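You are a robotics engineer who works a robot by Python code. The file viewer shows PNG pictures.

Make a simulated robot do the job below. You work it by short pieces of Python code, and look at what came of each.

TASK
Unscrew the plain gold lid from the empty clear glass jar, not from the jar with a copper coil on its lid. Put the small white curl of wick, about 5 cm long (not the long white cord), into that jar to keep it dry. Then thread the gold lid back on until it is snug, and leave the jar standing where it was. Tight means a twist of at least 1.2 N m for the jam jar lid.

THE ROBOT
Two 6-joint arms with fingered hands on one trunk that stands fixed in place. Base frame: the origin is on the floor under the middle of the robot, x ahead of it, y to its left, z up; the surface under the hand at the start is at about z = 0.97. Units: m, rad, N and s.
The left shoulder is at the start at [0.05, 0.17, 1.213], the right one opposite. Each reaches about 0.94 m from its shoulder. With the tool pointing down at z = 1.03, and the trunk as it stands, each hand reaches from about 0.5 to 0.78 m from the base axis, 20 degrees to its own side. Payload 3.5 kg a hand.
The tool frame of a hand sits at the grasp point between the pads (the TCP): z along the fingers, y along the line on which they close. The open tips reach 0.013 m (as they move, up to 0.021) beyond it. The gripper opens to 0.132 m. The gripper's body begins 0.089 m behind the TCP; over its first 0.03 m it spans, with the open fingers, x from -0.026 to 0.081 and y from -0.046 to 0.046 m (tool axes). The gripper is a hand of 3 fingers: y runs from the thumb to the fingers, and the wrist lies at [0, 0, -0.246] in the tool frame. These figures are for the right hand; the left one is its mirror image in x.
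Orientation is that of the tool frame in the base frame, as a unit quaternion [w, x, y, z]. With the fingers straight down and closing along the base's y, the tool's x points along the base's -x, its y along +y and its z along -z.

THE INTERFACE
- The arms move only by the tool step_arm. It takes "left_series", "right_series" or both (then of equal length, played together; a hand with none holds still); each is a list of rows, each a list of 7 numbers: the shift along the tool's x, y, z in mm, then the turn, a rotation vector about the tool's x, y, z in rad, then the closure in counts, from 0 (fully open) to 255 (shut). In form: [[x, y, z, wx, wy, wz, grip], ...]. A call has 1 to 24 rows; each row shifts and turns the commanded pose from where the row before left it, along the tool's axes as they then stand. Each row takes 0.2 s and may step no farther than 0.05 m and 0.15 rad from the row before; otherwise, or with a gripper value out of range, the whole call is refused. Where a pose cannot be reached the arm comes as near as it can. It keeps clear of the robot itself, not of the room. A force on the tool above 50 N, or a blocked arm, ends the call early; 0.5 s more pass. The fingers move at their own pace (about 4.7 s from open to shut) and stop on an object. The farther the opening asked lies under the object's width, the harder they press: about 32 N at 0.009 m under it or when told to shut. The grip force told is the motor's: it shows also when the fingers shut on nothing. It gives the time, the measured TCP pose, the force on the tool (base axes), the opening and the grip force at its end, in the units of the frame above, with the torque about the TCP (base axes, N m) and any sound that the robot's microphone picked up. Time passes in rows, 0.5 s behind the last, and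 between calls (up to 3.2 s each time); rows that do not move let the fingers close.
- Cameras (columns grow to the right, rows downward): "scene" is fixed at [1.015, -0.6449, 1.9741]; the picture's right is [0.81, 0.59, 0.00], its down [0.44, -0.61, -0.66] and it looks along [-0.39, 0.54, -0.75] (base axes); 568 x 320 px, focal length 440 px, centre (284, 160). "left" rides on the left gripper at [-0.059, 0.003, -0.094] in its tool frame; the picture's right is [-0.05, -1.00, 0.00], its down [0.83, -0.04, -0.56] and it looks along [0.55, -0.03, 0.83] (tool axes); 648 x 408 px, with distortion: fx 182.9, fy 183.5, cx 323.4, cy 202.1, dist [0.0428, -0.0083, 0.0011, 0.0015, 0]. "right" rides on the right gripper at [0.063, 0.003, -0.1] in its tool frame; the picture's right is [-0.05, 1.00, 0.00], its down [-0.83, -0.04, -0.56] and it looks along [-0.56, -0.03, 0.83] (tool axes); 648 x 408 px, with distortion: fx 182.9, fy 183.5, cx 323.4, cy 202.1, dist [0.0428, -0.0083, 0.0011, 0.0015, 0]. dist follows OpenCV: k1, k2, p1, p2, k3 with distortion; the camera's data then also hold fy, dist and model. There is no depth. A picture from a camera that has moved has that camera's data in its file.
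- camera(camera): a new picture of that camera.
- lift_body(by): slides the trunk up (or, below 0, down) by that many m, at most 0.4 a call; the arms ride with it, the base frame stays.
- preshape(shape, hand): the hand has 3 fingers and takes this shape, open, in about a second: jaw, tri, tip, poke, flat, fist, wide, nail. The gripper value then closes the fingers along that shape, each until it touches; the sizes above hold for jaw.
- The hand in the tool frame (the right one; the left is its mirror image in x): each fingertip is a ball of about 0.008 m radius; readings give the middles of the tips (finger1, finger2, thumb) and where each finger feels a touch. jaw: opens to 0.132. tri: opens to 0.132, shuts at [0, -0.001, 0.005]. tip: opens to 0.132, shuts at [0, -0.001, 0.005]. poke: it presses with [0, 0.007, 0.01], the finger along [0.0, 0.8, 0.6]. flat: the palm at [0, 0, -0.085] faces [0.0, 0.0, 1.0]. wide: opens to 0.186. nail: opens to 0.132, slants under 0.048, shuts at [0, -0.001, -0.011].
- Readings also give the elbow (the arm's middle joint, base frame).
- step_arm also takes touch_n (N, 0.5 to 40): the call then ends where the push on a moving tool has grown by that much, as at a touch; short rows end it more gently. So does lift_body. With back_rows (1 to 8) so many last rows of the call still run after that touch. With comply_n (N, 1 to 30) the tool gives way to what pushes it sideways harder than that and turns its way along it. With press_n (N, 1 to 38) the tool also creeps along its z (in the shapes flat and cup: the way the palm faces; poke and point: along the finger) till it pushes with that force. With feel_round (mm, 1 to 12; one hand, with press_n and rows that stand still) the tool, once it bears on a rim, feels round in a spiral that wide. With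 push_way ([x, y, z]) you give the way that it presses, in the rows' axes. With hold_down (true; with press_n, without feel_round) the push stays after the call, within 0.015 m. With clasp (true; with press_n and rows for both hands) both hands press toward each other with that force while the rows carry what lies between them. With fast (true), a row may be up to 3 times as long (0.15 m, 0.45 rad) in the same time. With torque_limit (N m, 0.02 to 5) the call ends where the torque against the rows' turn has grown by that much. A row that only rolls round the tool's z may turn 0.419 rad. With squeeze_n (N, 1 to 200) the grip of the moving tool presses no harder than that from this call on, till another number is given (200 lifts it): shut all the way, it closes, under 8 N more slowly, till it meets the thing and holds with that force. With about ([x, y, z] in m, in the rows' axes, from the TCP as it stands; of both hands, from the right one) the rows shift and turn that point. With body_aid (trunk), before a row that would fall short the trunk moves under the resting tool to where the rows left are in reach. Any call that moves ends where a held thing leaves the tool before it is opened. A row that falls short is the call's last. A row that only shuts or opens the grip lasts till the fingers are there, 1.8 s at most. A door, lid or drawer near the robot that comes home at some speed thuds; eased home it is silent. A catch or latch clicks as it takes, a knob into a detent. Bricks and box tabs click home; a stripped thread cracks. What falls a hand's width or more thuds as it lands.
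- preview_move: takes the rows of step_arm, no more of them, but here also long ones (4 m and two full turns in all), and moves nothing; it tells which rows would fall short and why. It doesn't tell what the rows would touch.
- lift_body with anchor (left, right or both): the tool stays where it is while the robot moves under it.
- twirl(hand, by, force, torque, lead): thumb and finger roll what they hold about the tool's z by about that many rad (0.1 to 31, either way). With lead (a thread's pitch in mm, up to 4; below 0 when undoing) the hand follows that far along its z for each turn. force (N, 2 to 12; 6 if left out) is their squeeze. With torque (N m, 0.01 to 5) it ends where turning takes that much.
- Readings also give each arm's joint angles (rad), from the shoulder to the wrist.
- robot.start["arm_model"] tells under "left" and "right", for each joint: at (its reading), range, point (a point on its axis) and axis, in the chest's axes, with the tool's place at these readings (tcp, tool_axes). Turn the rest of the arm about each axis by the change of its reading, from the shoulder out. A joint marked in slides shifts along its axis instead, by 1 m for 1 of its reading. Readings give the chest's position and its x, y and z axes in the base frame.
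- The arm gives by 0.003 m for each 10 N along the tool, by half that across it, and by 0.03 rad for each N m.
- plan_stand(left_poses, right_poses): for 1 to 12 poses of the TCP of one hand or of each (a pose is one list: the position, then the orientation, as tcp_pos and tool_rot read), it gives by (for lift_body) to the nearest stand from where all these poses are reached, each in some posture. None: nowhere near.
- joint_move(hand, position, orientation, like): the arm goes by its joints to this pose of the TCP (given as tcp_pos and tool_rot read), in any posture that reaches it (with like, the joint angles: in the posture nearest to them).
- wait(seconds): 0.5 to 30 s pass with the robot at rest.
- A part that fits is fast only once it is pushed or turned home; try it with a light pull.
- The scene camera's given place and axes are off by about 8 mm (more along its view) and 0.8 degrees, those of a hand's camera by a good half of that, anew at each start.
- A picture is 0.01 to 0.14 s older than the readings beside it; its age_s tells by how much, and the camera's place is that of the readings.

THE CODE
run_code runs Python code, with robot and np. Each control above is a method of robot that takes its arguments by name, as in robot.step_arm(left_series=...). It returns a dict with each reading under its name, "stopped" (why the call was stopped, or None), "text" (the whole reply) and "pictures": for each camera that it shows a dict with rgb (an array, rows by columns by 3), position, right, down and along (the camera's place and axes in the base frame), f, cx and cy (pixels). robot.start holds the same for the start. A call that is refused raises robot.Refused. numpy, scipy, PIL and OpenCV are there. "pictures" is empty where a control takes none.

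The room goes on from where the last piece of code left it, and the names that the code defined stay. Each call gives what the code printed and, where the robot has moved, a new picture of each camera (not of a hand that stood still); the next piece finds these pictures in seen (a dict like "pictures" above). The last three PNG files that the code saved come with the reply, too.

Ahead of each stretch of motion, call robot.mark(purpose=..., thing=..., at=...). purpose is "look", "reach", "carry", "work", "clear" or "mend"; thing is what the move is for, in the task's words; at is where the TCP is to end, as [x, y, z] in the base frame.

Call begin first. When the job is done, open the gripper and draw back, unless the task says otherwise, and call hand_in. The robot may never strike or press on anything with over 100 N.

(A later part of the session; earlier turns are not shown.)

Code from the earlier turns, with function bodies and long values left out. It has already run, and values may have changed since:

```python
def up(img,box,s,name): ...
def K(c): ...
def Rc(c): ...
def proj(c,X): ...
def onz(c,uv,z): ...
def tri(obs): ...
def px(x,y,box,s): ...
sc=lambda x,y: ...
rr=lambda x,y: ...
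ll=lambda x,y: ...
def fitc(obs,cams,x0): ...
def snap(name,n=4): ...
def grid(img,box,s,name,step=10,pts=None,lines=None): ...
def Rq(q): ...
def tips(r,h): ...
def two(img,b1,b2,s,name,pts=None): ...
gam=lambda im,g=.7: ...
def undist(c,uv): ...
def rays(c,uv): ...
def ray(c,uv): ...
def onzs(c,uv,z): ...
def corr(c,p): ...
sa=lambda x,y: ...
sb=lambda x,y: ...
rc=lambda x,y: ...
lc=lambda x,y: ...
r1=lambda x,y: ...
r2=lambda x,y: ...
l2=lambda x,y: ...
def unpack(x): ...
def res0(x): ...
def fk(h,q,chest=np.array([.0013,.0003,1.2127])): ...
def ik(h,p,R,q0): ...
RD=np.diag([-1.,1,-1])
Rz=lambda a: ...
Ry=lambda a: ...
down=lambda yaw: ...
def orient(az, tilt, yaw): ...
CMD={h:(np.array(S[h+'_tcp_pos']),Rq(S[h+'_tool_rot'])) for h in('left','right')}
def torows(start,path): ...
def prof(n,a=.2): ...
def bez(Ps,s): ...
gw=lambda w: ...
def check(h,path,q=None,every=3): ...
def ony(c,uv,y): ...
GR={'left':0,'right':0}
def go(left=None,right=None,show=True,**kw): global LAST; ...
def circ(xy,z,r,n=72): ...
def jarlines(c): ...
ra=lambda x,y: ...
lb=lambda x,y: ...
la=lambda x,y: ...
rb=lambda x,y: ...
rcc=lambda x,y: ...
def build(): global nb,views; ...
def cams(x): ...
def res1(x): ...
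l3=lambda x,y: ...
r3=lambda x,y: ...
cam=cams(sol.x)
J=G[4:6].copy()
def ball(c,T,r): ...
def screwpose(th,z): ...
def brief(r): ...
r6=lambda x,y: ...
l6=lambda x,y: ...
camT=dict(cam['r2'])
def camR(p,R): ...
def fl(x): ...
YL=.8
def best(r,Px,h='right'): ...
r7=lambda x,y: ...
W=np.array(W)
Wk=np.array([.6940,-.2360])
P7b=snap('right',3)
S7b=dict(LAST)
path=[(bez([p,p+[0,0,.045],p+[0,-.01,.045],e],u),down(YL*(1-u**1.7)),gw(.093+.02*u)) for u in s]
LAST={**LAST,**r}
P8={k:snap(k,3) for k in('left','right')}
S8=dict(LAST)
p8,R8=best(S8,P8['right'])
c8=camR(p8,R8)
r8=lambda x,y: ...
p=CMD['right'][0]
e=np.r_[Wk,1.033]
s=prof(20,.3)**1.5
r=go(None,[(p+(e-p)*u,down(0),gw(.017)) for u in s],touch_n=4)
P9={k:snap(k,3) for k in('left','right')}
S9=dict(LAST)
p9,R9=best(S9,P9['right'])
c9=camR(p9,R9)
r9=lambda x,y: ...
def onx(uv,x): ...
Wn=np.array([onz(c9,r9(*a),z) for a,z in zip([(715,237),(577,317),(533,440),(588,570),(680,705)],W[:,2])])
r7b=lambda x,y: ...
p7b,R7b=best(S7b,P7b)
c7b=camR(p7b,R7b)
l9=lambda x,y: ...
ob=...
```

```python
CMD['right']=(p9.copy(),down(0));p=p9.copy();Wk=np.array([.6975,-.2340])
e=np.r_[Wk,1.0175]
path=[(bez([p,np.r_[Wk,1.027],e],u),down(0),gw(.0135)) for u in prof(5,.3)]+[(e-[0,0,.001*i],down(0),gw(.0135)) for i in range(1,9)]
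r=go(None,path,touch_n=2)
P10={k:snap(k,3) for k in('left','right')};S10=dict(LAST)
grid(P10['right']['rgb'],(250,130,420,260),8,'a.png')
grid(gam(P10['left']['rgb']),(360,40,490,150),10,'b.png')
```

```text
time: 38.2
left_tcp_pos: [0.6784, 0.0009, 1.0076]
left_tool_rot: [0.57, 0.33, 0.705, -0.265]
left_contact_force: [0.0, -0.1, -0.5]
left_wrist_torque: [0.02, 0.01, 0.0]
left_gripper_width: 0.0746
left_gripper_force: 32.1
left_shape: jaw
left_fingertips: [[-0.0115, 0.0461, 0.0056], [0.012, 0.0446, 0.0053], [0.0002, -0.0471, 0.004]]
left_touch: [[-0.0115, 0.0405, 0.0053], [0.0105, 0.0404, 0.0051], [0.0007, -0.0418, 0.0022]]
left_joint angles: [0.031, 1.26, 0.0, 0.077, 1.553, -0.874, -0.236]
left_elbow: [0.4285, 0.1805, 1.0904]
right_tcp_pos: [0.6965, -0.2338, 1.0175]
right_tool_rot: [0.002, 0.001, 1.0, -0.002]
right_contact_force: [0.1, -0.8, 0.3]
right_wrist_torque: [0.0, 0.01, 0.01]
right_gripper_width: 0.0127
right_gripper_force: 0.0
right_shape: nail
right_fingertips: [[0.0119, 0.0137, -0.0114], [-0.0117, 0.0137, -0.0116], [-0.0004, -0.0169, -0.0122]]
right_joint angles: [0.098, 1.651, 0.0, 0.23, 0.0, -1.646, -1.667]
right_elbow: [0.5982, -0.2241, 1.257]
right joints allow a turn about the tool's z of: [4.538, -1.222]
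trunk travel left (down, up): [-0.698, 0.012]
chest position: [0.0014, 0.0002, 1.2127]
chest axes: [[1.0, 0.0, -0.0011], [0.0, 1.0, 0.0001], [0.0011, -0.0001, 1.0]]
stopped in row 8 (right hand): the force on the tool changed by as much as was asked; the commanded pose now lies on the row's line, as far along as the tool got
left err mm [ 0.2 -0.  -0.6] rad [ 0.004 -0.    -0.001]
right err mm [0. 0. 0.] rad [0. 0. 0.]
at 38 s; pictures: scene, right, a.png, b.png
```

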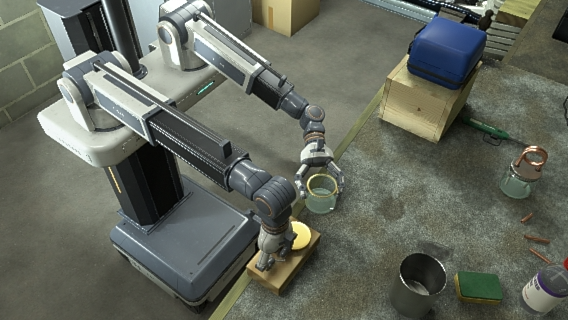

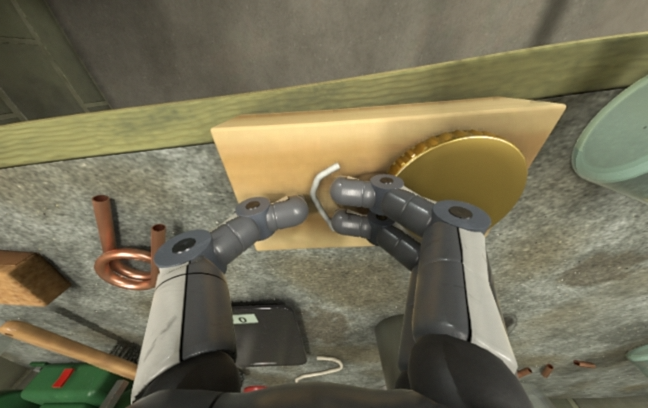

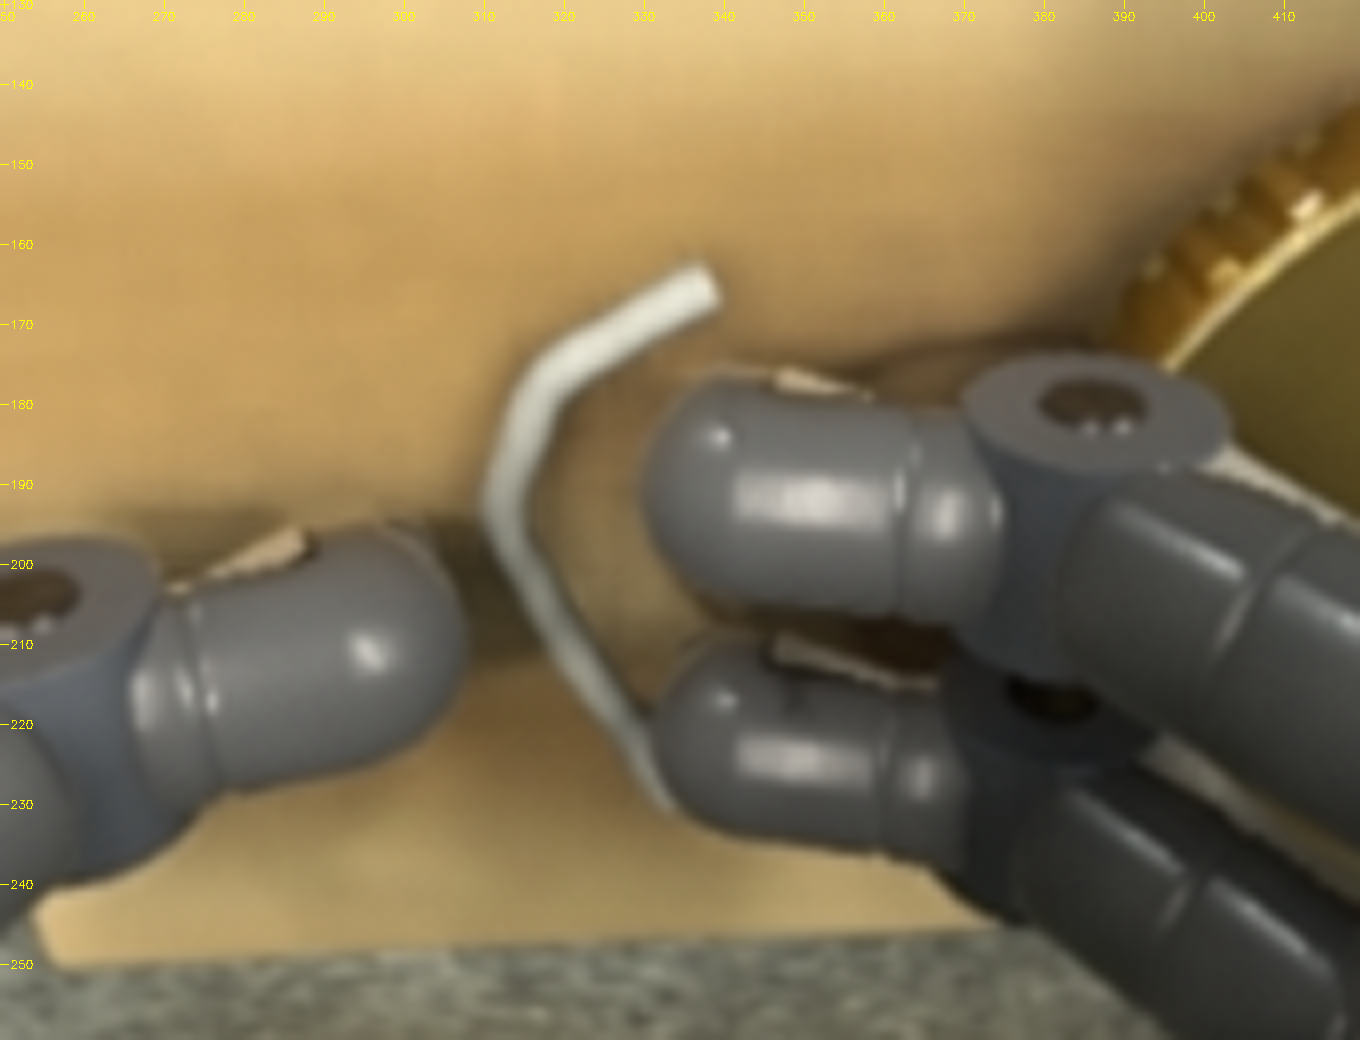

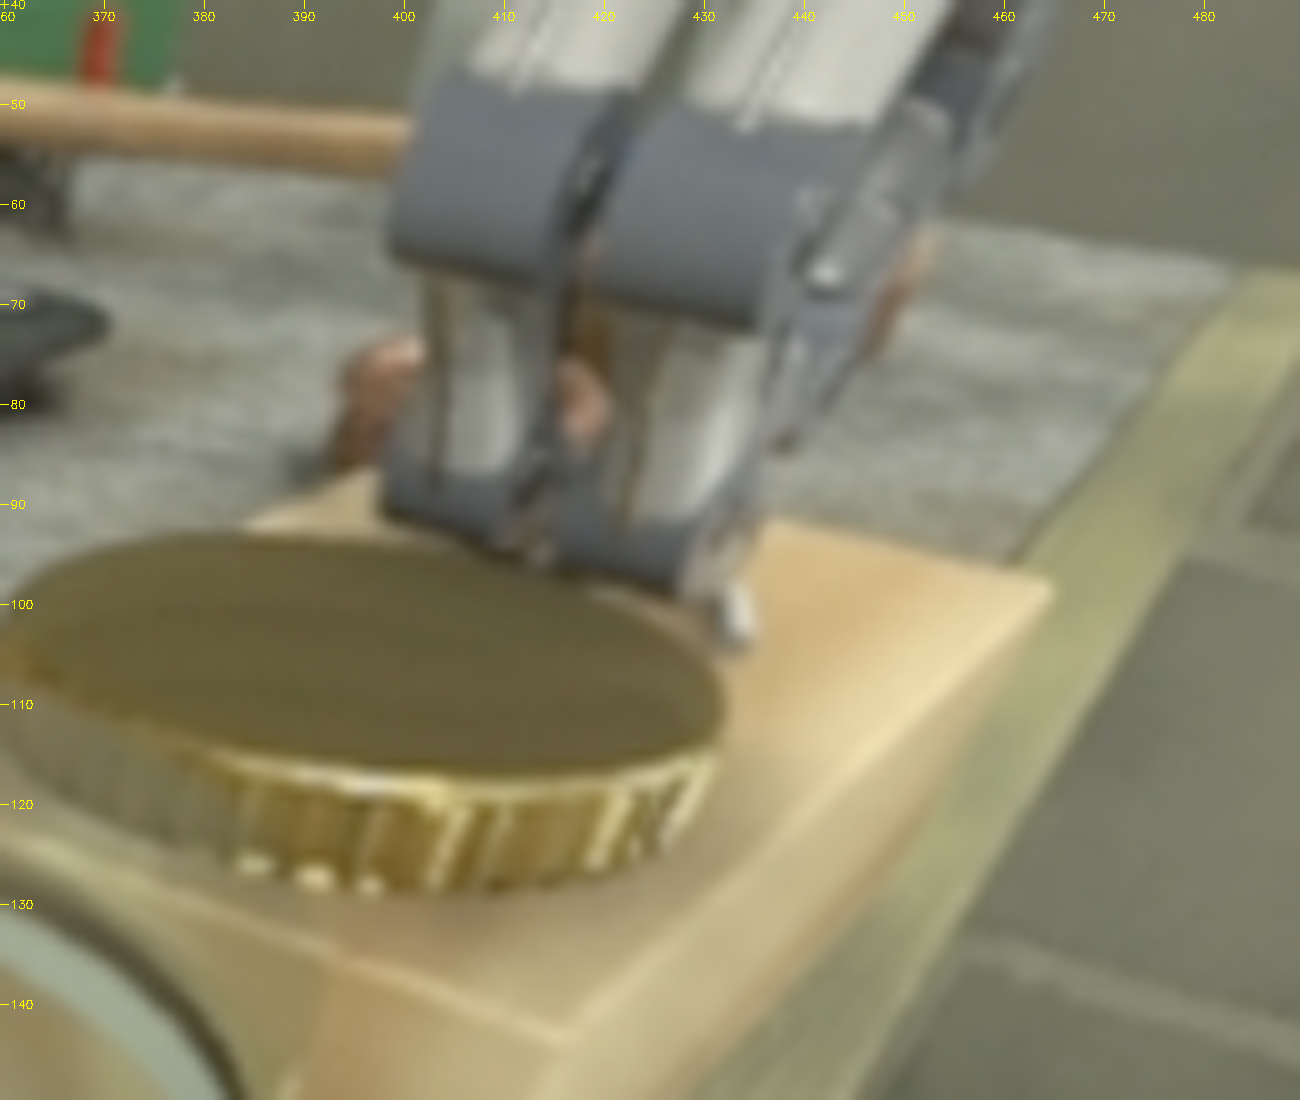

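```python
def raw(rows,show=True,**kw):
    global LAST
    r=robot.step_arm(right_series=[list(map(float,x)) for x in rows],**kw);LAST={**LAST,**r}
    CMD['right']=(np.array(r['right_tcp_pos']),CMD['right'][1]);GR['right']=rows[-1][6]
    if show:print('\n'.join(l for l in r['text'].split('\n') if not l.startswith(('left','chest','trunk'))))
    return r
g=round(gw(.0135))
r=raw([[0]*6+[g]]*3,press_n=3)
r=raw([[0]*6+[255]]*3,press_n=3,squeeze_n=5)
Pq=snap('right',2)
grid(Pq['rgb'],(250,130,420,260),6,'b.png')
r=raw([[0,0,-8,0,0,0,255]]*3)
P11={k:snap(k,3) for k in('left','right')};S11=dict(LAST)
grid(P11['right']['rgb'],(250,130,420,260),8,'a.png')
grid(gam(P11['left']['rgb']),(360,40,490,150),8,'c.png')
```

```text
time: 39.1
right_tcp_pos: [0.6977, -0.2338, 1.017]
right_tool_rot: [0.003, 0.001, 1.0, 0.001]
right_contact_force: [1.0, 0.5, 2.7]
right_mean force: [0.13, -0.18, 2.68]
right_wrist_torque: [0.13, -0.04, 0.0]
right_gripper_width: 0.0133
right_gripper_force: 0.0
right_shape: nail
right_fingertips: [[0.0119, 0.0137, -0.0114], [-0.0117, 0.0137, -0.0116], [-0.0004, -0.0169, -0.0122]]
right_touch: [[0.0099, 0.0395, -0.0093], [-0.011, 0.0376, -0.0081], -]
right_joint angles: [0.099, 1.649, 0.0, 0.23, 0.002, -1.644, -1.669]
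right_elbow: [0.5964, -0.224, 1.2588]
right joints allow a turn about the tool's z of: [4.538, -1.222]
time: 41.6
right_tcp_pos: [0.6977, -0.2341, 1.0131]
right_tool_rot: [0.002, 0.002, 1.0, -0.002]
right_contact_force: [-1.1, 0.3, 2.5]
right_mean force: [0.64, 0.06, 3.29]
right_wrist_torque: [0.01, 0.01, 0.03]
right_gripper_width: 0.0003
right_gripper_force: 5.4
right_shape: nail
right_fingertips: [[0.0118, 0.0038, -0.0126], [-0.0119, 0.0043, -0.0105], [-0.0002, -0.0058, -0.0133]]
right_touch: [[0.0126, 0.0009, -0.0072], -, -]
right_joint angles: [0.098, 1.646, 0.0, 0.23, -0.002, -1.641, -1.667]
right_elbow: [0.5968, -0.2233, 1.255]
right joints allow a turn about the tool's z of: [4.538, -1.222]
time: 43.1
right_tcp_pos: [0.6977, -0.2339, 1.0374]
right_tool_rot: [0.002, 0.002, 1.0, -0.002]
right_contact_force: [-0.4, 0.0, 0.0]
right_wrist_torque: [-0.01, 0.01, -0.04]
right_gripper_width: 0.0003
right_gripper_force: 2.6
right_shape: nail
right_fingertips: [[0.0115, 0.004, -0.0112], [-0.0119, 0.0043, -0.0105], [0.0001, -0.0075, -0.0125]]
right_joint angles: [0.098, 1.681, 0.0, 0.232, -0.002, -1.676, -1.667]
right_elbow: [0.5956, -0.2237, 1.2726]
right joints allow a turn about the tool's z of: [4.538, -1.222]
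at 43 s; pictures: scene, right, b.png, a.png, c.png
```

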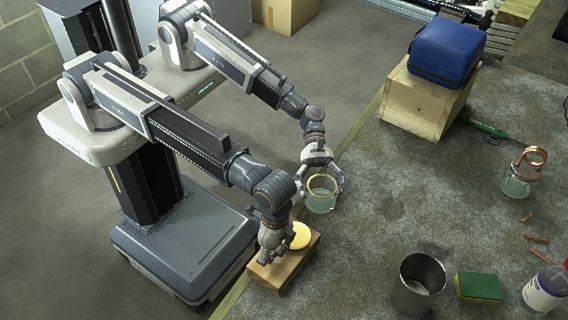

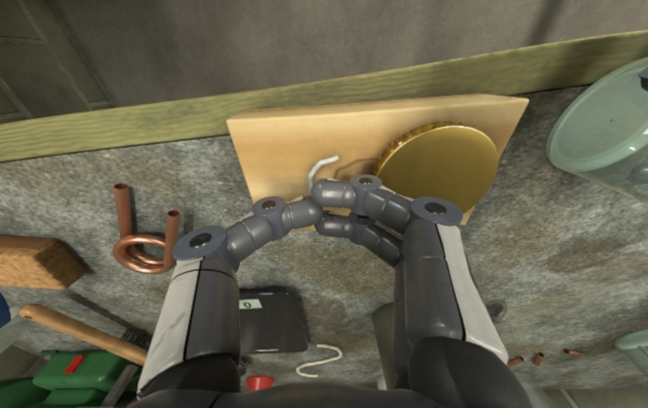

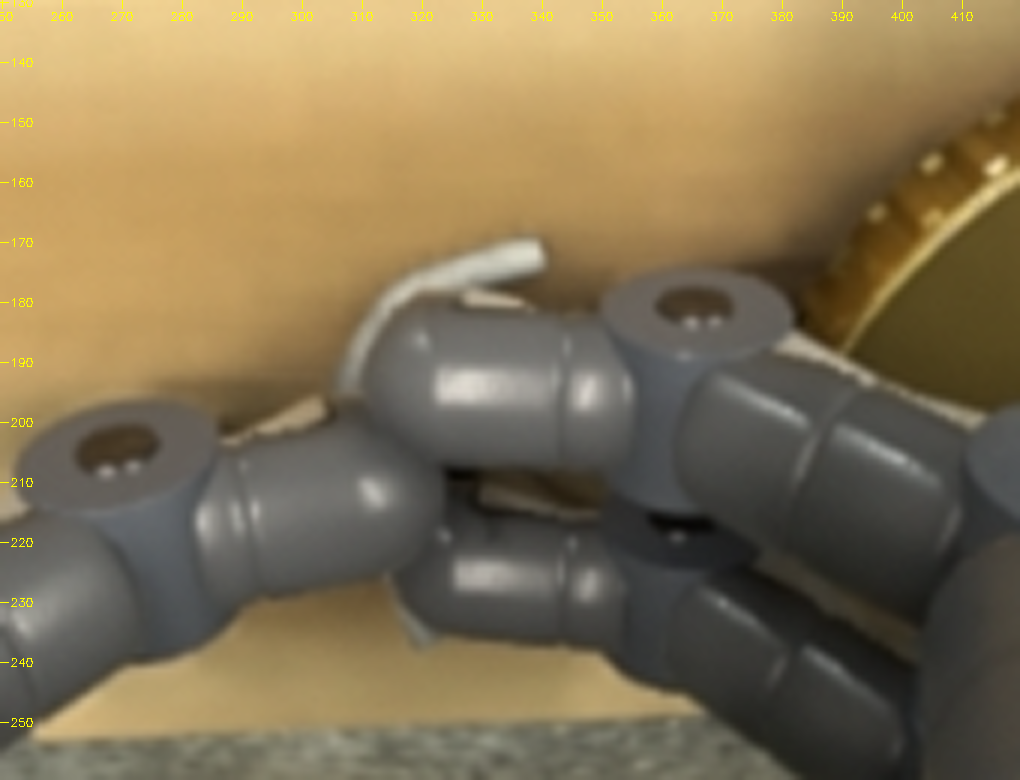

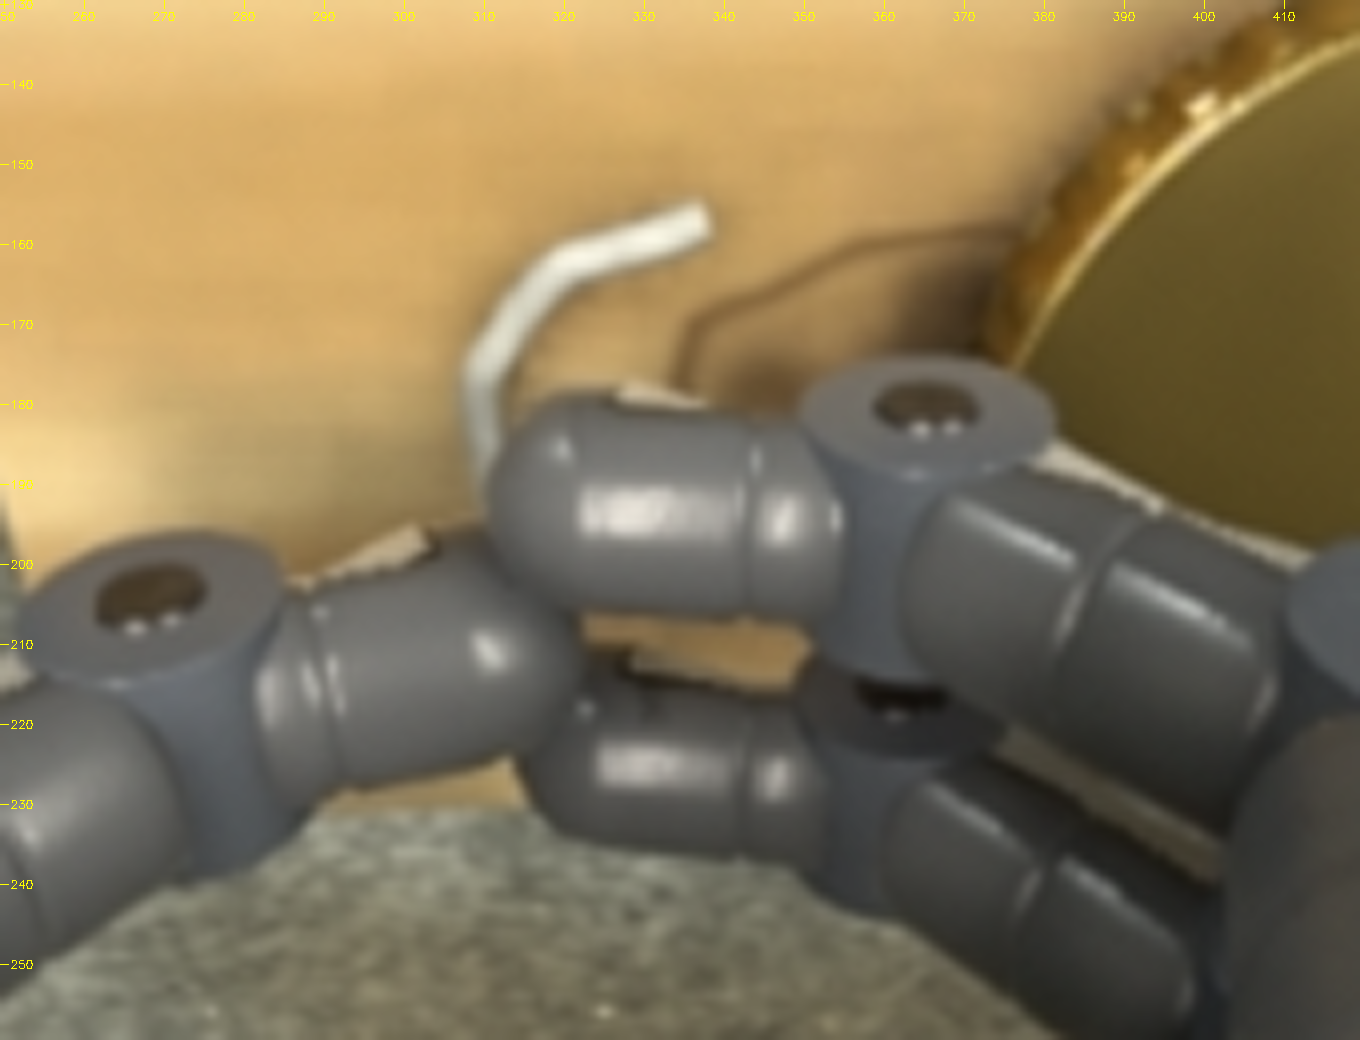

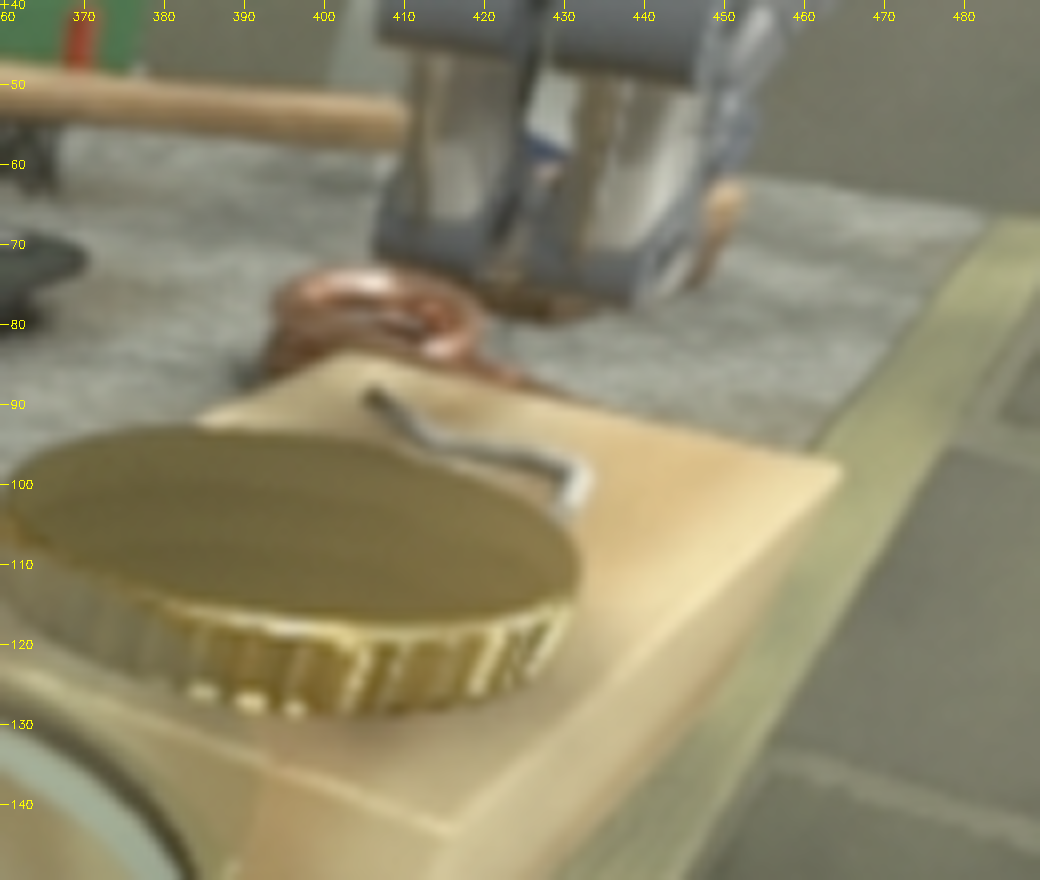

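```python
p11,R11=best(S11,P11['right']);c11=camR(p11,R11);r11=lambda x,y:px(x,y,(250,130),8)
ob=np.array([onz(c11,r11(*a),z) for a,z in zip([(705,218),(565,262),(483,372)],W[:,2])]);print(ob)
def rigid(A,B):
    a,b=A[:,:2].mean(0),B[:,:2].mean(0);H=(A[:,:2]-a).T@(B[:,:2]-b);t=np.arctan2(H[0,1]-H[1,0],H[0,0]+H[1,1]);return t,a,b
t,a,b=rigid(Wn[:3],ob);W2=Wn.copy();W2[:,:2]=(Wn[:,:2]-a)@Rz(t)[:2,:2].T+b;print(np.degrees(t),W2)
print('lid edge',[np.linalg.norm(onz(c11,r11(*q),1.0245)[:2]-[.7001,-.1579]) for q in[(1020,355),(1130,185),(1300,60)]])
LC=np.array([.7001,-.1582])
def clear(Wp,x,y,yaw,half=.014):
    pl=np.vstack([np.linspace(Wp[i],Wp[i+1],15) for i in range(4)]);R=down(yaw);o=np.array([x,y,1.0128])
    tp=o+np.array([[.012,half,-.0113],[-.012,half,-.0113],[0,-half-.001,-.012]])@R.T
    kn=o+np.array([[.012,half+.024,-.018],[-.012,half+.024,-.018],[0,-half-.026,-.018]])@R.T
    cw=[np.linalg.norm(pl-t,axis=1).min()-r-.0018 for t,r in zip(tp,(.008,.008,.009))]
    cl=[np.hypot(max(0,np.linalg.norm(k[:2]-LC)-.040),k[2]-1.0255)-.0095 for k in kn]
    return np.array(cw),np.array(cl)
for yaw in(-.3,-.15,0,.15,.3,np.pi-.2):
  for x in(.695,.700,.705,.710):
    ys=np.arange(-.252,-.232,.0005);v=[min(min(c) for c in clear(W2,x,y,yaw)) for y in ys];y=ys[np.argmax(v)]
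    print(round(yaw,2),x,round(y,4),[ (c*1000).round(1) for c in clear(W2,x,y,yaw)])
```

```text
tcp/cam/fk [ 0.6977 -0.2339  1.0374] [ 0.6974 -0.234   1.0376] [ 0.6968 -0.2333  1.0373]
[[ 0.678  -0.2205  1.0176]
 [ 0.6803 -0.2324  1.0196]
 [ 0.6912 -0.2405  1.0173]]
-14.783701852212621 [[ 0.678  -0.2202  1.0176]
 [ 0.6803 -0.2328  1.0196]
 [ 0.6912 -0.2405  1.0173]
 [ 0.7063 -0.2402  1.0167]
 [ 0.7198 -0.2354  1.0229]]
lid edge [np.float64(0.03871871796278605), np.float64(0.03939773449299802), np.float64(0.03906366107380132)]
-0.3 0.695 -0.242 [array([ 0.4, -2.4,  6.7]), array([-2.7,  5.5, 73.8])]
-0.3 0.7 -0.252 [array([-1.5, -3.6, 16.2]), array([ 5.4, 16.1, 83.2])]
-0.3 0.705 -0.252 [array([-1. , -2.9, 16.3]), array([ 5.6, 18. , 82.8])]
-0.3 0.71 -0.252 [array([-0.8, -0.8, 16.5]), array([ 6.2, 20.2, 82.7])]
-0.15 0.695 -0.242 [array([-1.8,  0.1,  7.2]), array([-1.6,  1.5, 74.5])]
-0.15 0.7 -0.242 [array([ 2.3, -2.2,  7.4]), array([-2.3,  2.8, 74.2])]
-0.15 0.705 -0.241 [array([ 6. , -3.2,  6.6]), array([-3.2,  3.7, 73. ])]
-0.15 0.71 -0.2415 [array([ 6.4, -2.5,  7.3]), array([-2.8,  6.3, 73.6])]
0 0.695 -0.2395 [array([-3. ,  4.6,  5.2]), array([-1.1, -3. , 72.1])]
0 0.7 -0.2425 [array([-0.4, -0.2,  8.1]), array([-0. , -0.1, 75. ])]
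0 0.705 -0.2415 [array([ 3.2, -1.4,  7.3]), array([-1.6,  0.4, 74.1])]
0 0.71 -0.2415 [array([ 4.9, -1.6,  7.7]), array([-2. ,  2.1, 74.4])]
0.15 0.695 -0.252 [array([-2.3, -1.8, 16.7]), array([13.4,  5.9, 84. ])]
0.15 0.7 -0.242 [array([-2.3,  2.6,  7.5]), array([ 2.9, -2.3, 74.2])]
0.15 0.705 -0.2435 [array([-0.5, -0.8,  9. ]), array([ 2.8, -0.5, 76. ])]
0.15 0.71 -0.242 [array([ 2.8, -0.7,  8.3]), array([ 0.6, -0.5, 75. ])]
0.3 0.695 -0.2515 [array([-0.5, -0.6, 15.8]), array([17.6,  5.2, 82.3])]
0.3 0.7 -0.2515 [array([-2.2, -2.3, 16. ]), array([15.8,  5. , 82.7])]
0.3 0.705 -0.243 [array([-2.2,  1.8,  8.4]), array([ 6.4, -2. , 74.8])]
0.3 0.71 -0.244 [array([-0.5, -1.1, 10.1]), array([ 6. , -0.7, 76.6])]
2.94 0.695 -0.2465 [array([13.7, 11.7,  0.8]), array([78.6, 76.2,  1.1])]
2.94 0.7 -0.246 [array([13.4,  9.2,  1.2]), array([78.2, 74.9,  1.1])]
2.94 0.705 -0.244 [array([12.5,  6.5,  0.3]), array([76.4, 72.2,  0.4])]
2.94 0.71 -0.2415 [array([11.3,  4.4,  0.1]), array([74.4, 69.2, -0.3])]
at 43 s; pictures: none, as the robot has not moved
```

```python
robot.mark(purpose='mend',thing='the small white curl of wick, missed by the first pinch',at=[.701,-.247,1.013])
CMD['right']=(p11.copy(),down(0));g=round(gw(.0135))
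way=[(.698,-.2343,1.0365),(.699,-.235,1.034),(.700,-.236,1.030),(.701,-.237,1.025),(.701,-.238,1.0205),(.701,-.2393,1.018),(.701,-.2407,1.016),(.701,-.2425,1.0143),(.701,-.2445,1.0137),(.701,-.2465,1.0136)]
for w in way[4:]:
    o=np.array(w);kn=o+np.array([[.012,.038,-.018],[-.012,.038,-.018]])@RD.T
    print(w,[round(1000*(np.hypot(max(0,np.linalg.norm(k[:2]-LC)-.040),k[2]-1.0255)-.0095),1) for k in kn])
r=go(None,[(np.array(w),down(0),g) for w in way],touch_n=5,show=False);print(r['stopped'],r['right_tcp_pos'],r.get('right_touch'),r['right_contact_force'])
r=raw([[0]*6+[g]]*3,press_n=3)
P12={k:snap(k,3) for k in('left','right')};S12=dict(LAST)
grid(gam(P12['right']['rgb']),(250,130,420,260),8,'a.png')
grid(gam(P12['left']['rgb']),(360,40,490,150),8,'c.png')
```

```text
(0.701, -0.238, 1.0205) [np.float64(3.9), np.float64(4.0)]
(0.701, -0.2393, 1.018) [np.float64(1.9), np.float64(2.1)]
(0.701, -0.2407, 1.016) [np.float64(0.8), np.float64(1.1)]
(0.701, -0.2425, 1.0143) [np.float64(0.7), np.float64(1.0)]
(0.701, -0.2445, 1.0137) [np.float64(1.9), np.float64(2.3)]
(0.701, -0.2465, 1.0136) [np.float64(3.5), np.float64(3.9)]
left err mm [ 0.2 -0.  -0.6] rad [ 0.004 -0.     0.002]
right err mm [ 0.   1.1 -1. ] rad [-0.004 -0.004 -0.004]
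None [0.701, -0.2454, 1.0126] None [0.0, 0.0, 0.3]
time: 46.7
right_tcp_pos: [0.7025, -0.2467, 1.0122]
right_tool_rot: [0.003, 0.002, 1.0, -0.002]
right_contact_force: [-0.1, -0.6, 2.1]
right_mean force: [0.34, -0.18, 0.31]
right_wrist_torque: [-0.01, -0.04, -0.05]
right_gripper_width: 0.0124
right_gripper_force: 0.0
right_shape: nail
right_fingertips: [[0.0116, 0.0139, -0.0104], [-0.0119, 0.0144, -0.0107], [0.0, -0.0154, -0.0113]]
right_touch: [-, [-0.0114, 0.0139, -0.0033], [0.0008, -0.0157, -0.0025]]
right_joint angles: [0.115, 1.641, 0.0, 0.236, 0.0, -1.635, -1.684]
right_elbow: [0.6005, -0.2346, 1.2516]
right joints allow a turn about the tool's z of: [4.538, -1.222]
at 47 s; pictures: scene, right, a.png, c.png
```

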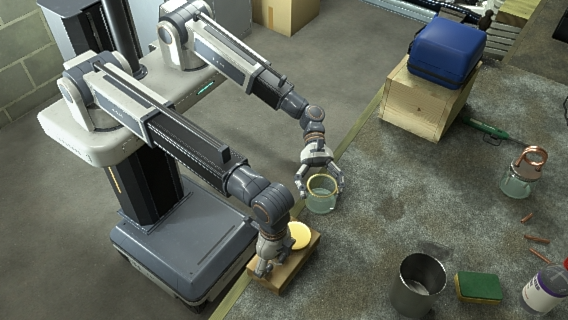

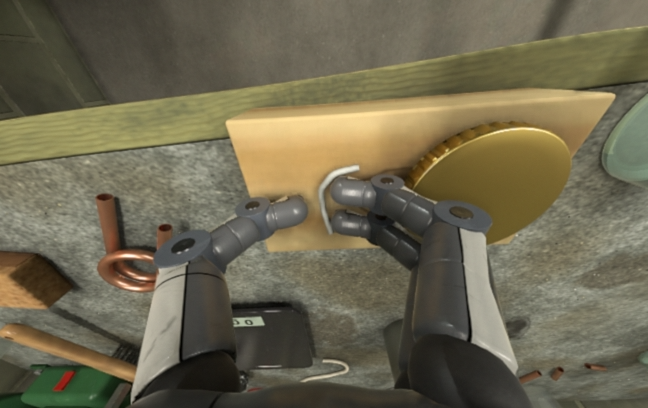

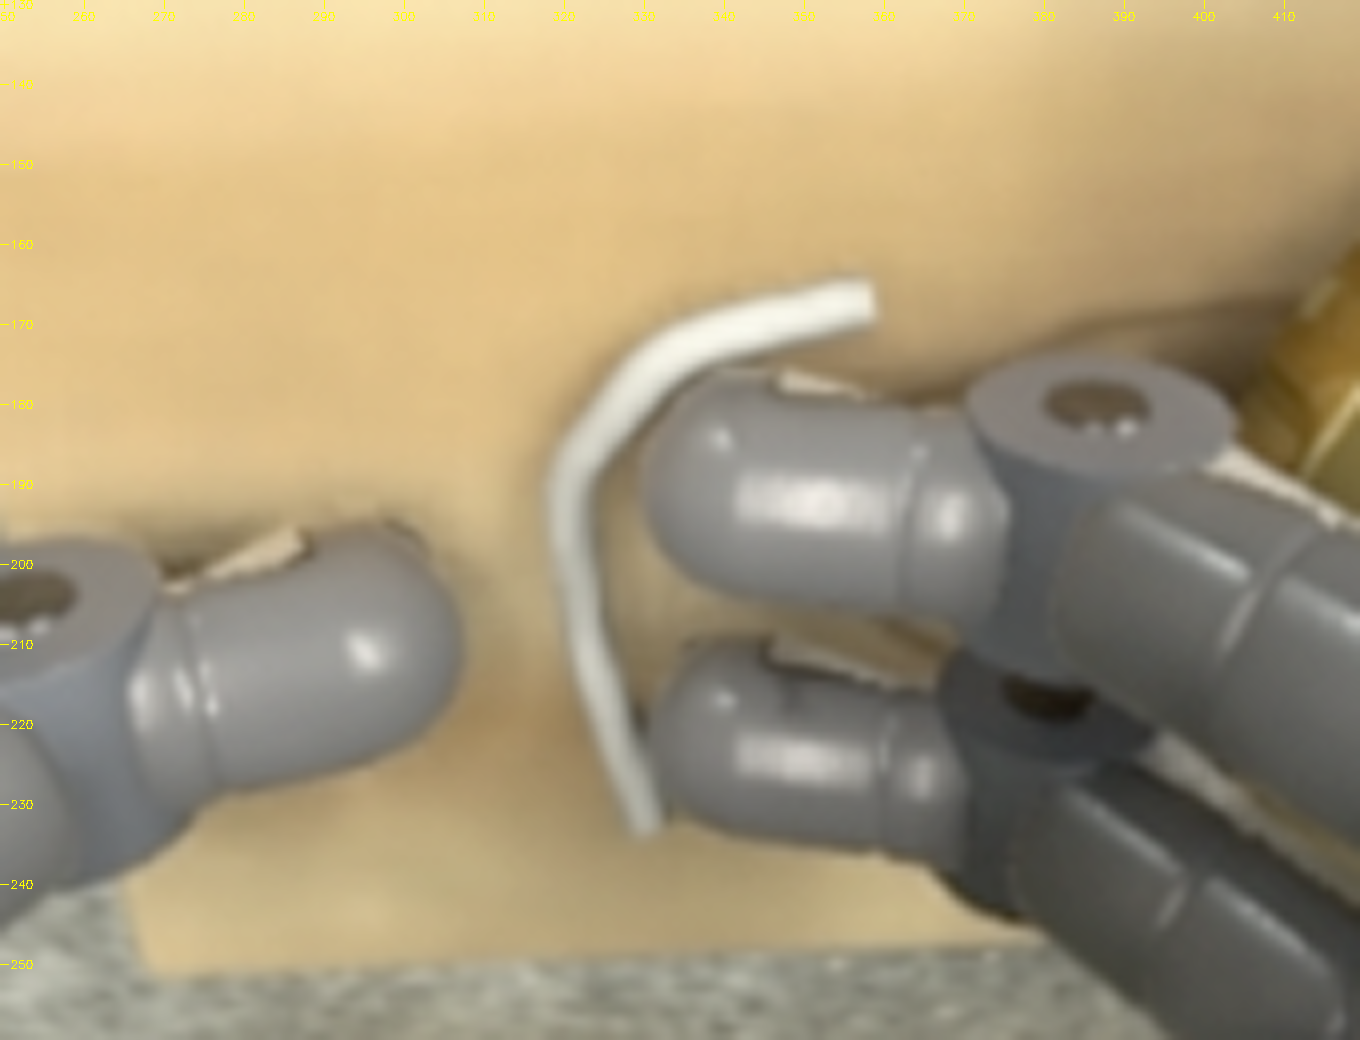

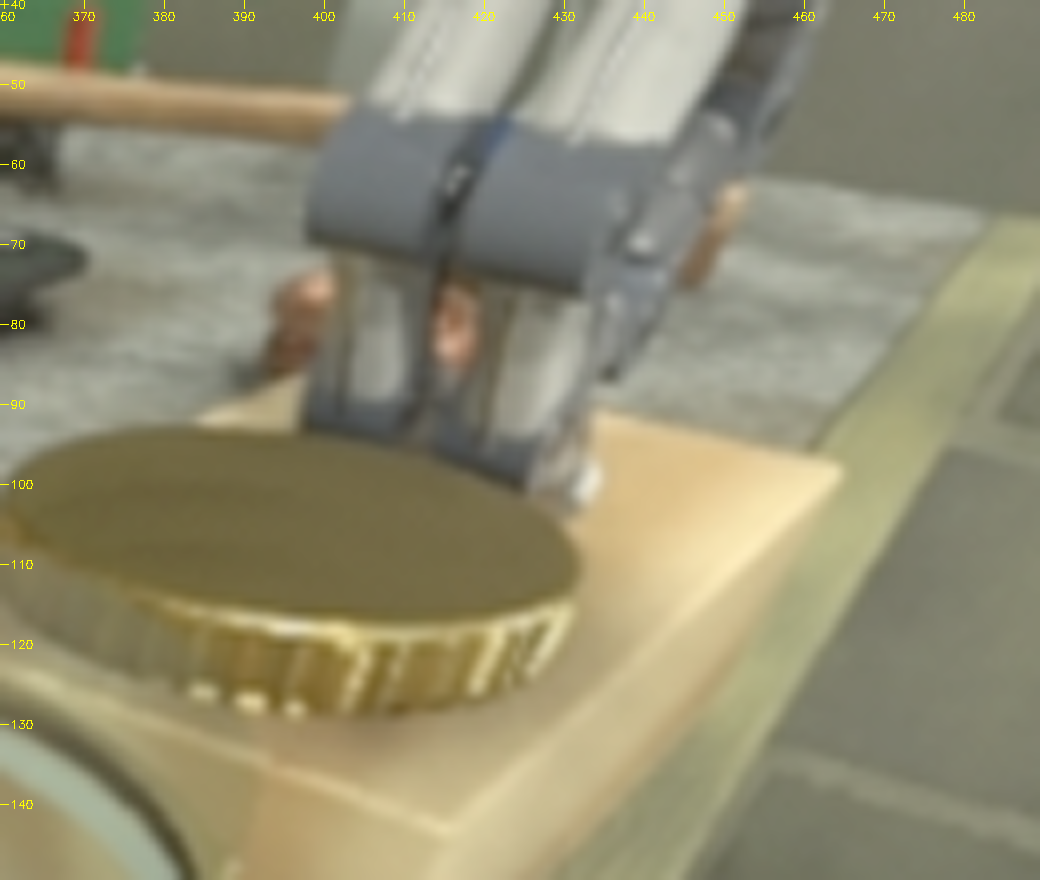

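```python
r=raw([[0]*6+[g]]+[[0]*6+[255]]*2,press_n=3,squeeze_n=5)
Pq=snap('right',3)
grid(gam(Pq['rgb']),(250,130,420,260),8,'a.png')
```

```text
time: 48.4
right_tcp_pos: [0.7013, -0.2449, 1.0108]
right_tool_rot: [0.002, 0.002, 1.0, -0.002]
right_contact_force: [-0.5, 0.2, 1.8]
right_mean force: [0.15, 0.03, 2.27]
right_wrist_torque: [0.01, -0.01, 0.03]
right_gripper_width: 0.002
right_gripper_force: 3.6
right_shape: nail
right_fingertips: [[0.0119, 0.0083, -0.0113], [-0.0121, 0.0076, -0.011], [-0.0008, -0.0101, -0.0122]]
right_touch: [[0.0161, 0.0024, -0.0078], [-0.014, 0.002, -0.01], [0.0028, -0.0043, -0.0049]]
right_joint angles: [0.115, 1.641, 0.0, 0.234, -0.002, -1.635, -1.684]
right_elbow: [0.6005, -0.2346, 1.2516]
right joints allow a turn about the tool's z of: [4.538, -1.222]
at 48 s; pictures: scene, right, a.png
```

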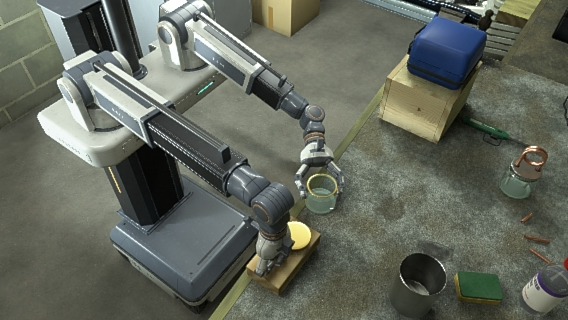

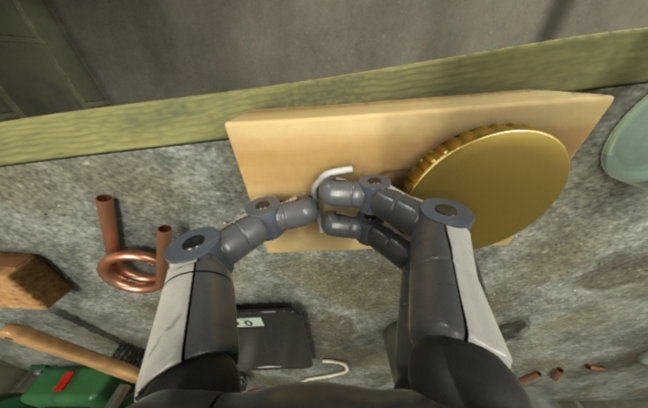

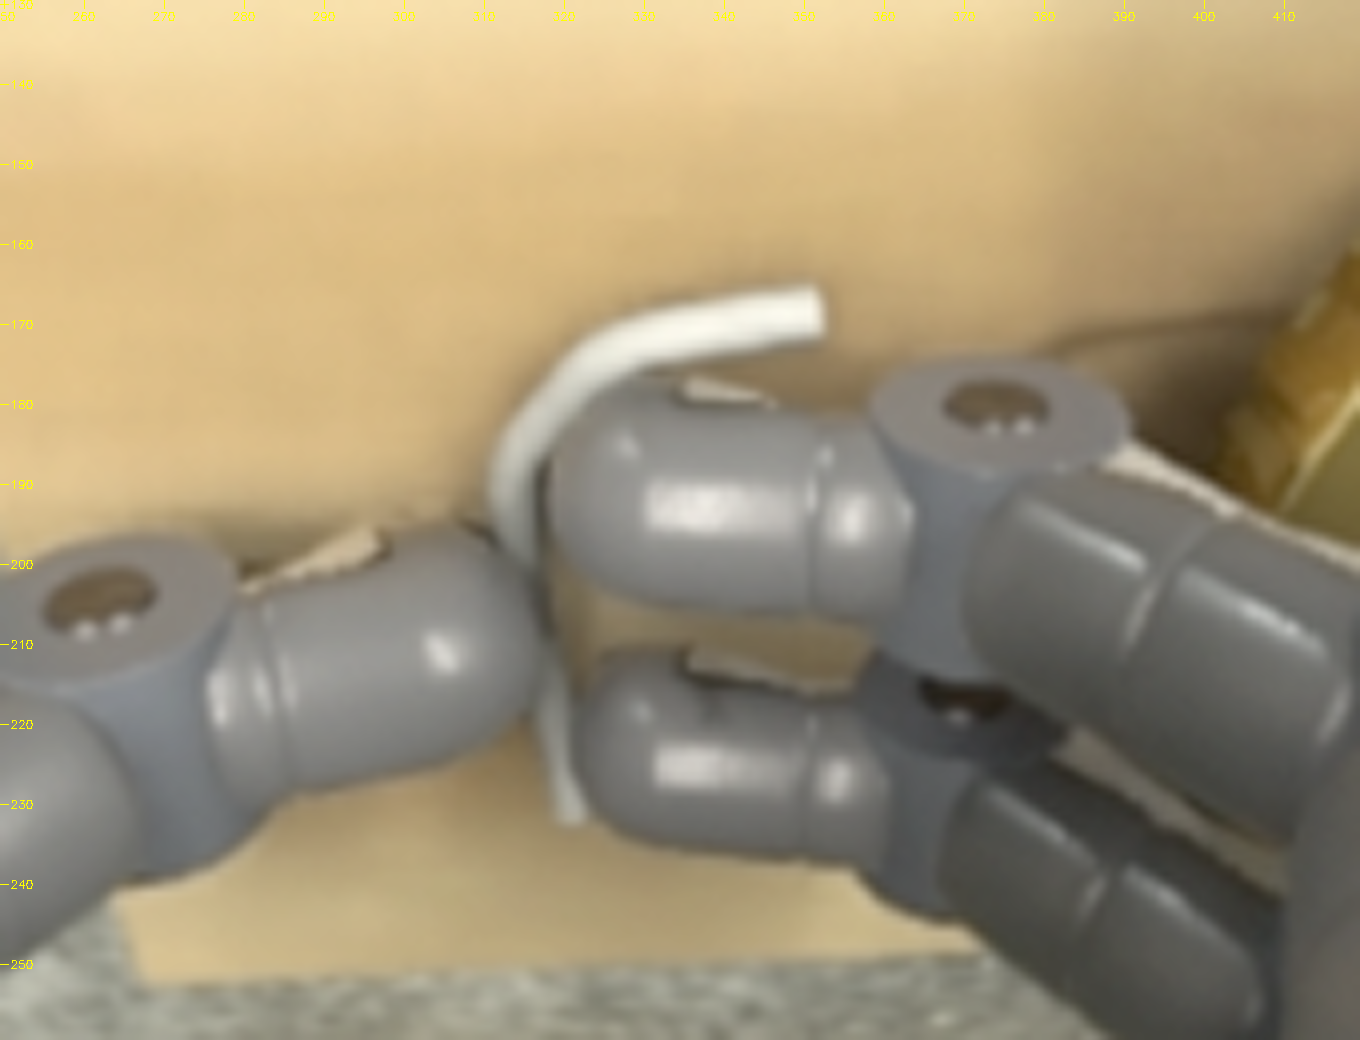

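```python
robot.mark(purpose='carry',thing='the small white curl of wick, into the jar',at=[*map(float,J),1.06])
r=raw([[0,0,-3,0,0,0,255]]+[[0,0,-8,0,0,0,255]]*3)
P13={k:snap(k,3) for k in('left','right')};S13=dict(LAST)
grid(gam(P13['right']['rgb']),(250,130,420,260),8,'a.png')
grid(gam(P13['left']['rgb']),(220,40,490,280),5,'c.png')
```

```text
time: 49.6
right_tcp_pos: [0.7019, -0.2469, 1.0361]
right_tool_rot: [0.002, 0.002, 1.0, -0.002]
right_contact_force: [0.9, -0.5, -0.5]
right_wrist_torque: [0.01, -0.01, -0.01]
right_gripper_width: 0.0019
right_gripper_force: 3.5
right_shape: nail
right_fingertips: [[0.0119, 0.0083, -0.0113], [-0.0121, 0.0076, -0.011], [-0.0008, -0.0101, -0.0122]]
right_touch: [[0.0149, 0.0037, -0.0082], [-0.0141, 0.0009, -0.0092], [0.0039, -0.0037, -0.0039]]
right_joint angles: [0.117, 1.681, 0.0, 0.237, 0.0, -1.676, -1.686]
right_elbow: [0.6016, -0.2346, 1.2765]
right joints allow a turn about the tool's z of: [4.538, -1.222]
at 50 s; pictures: scene, right, a.png, c.png
```

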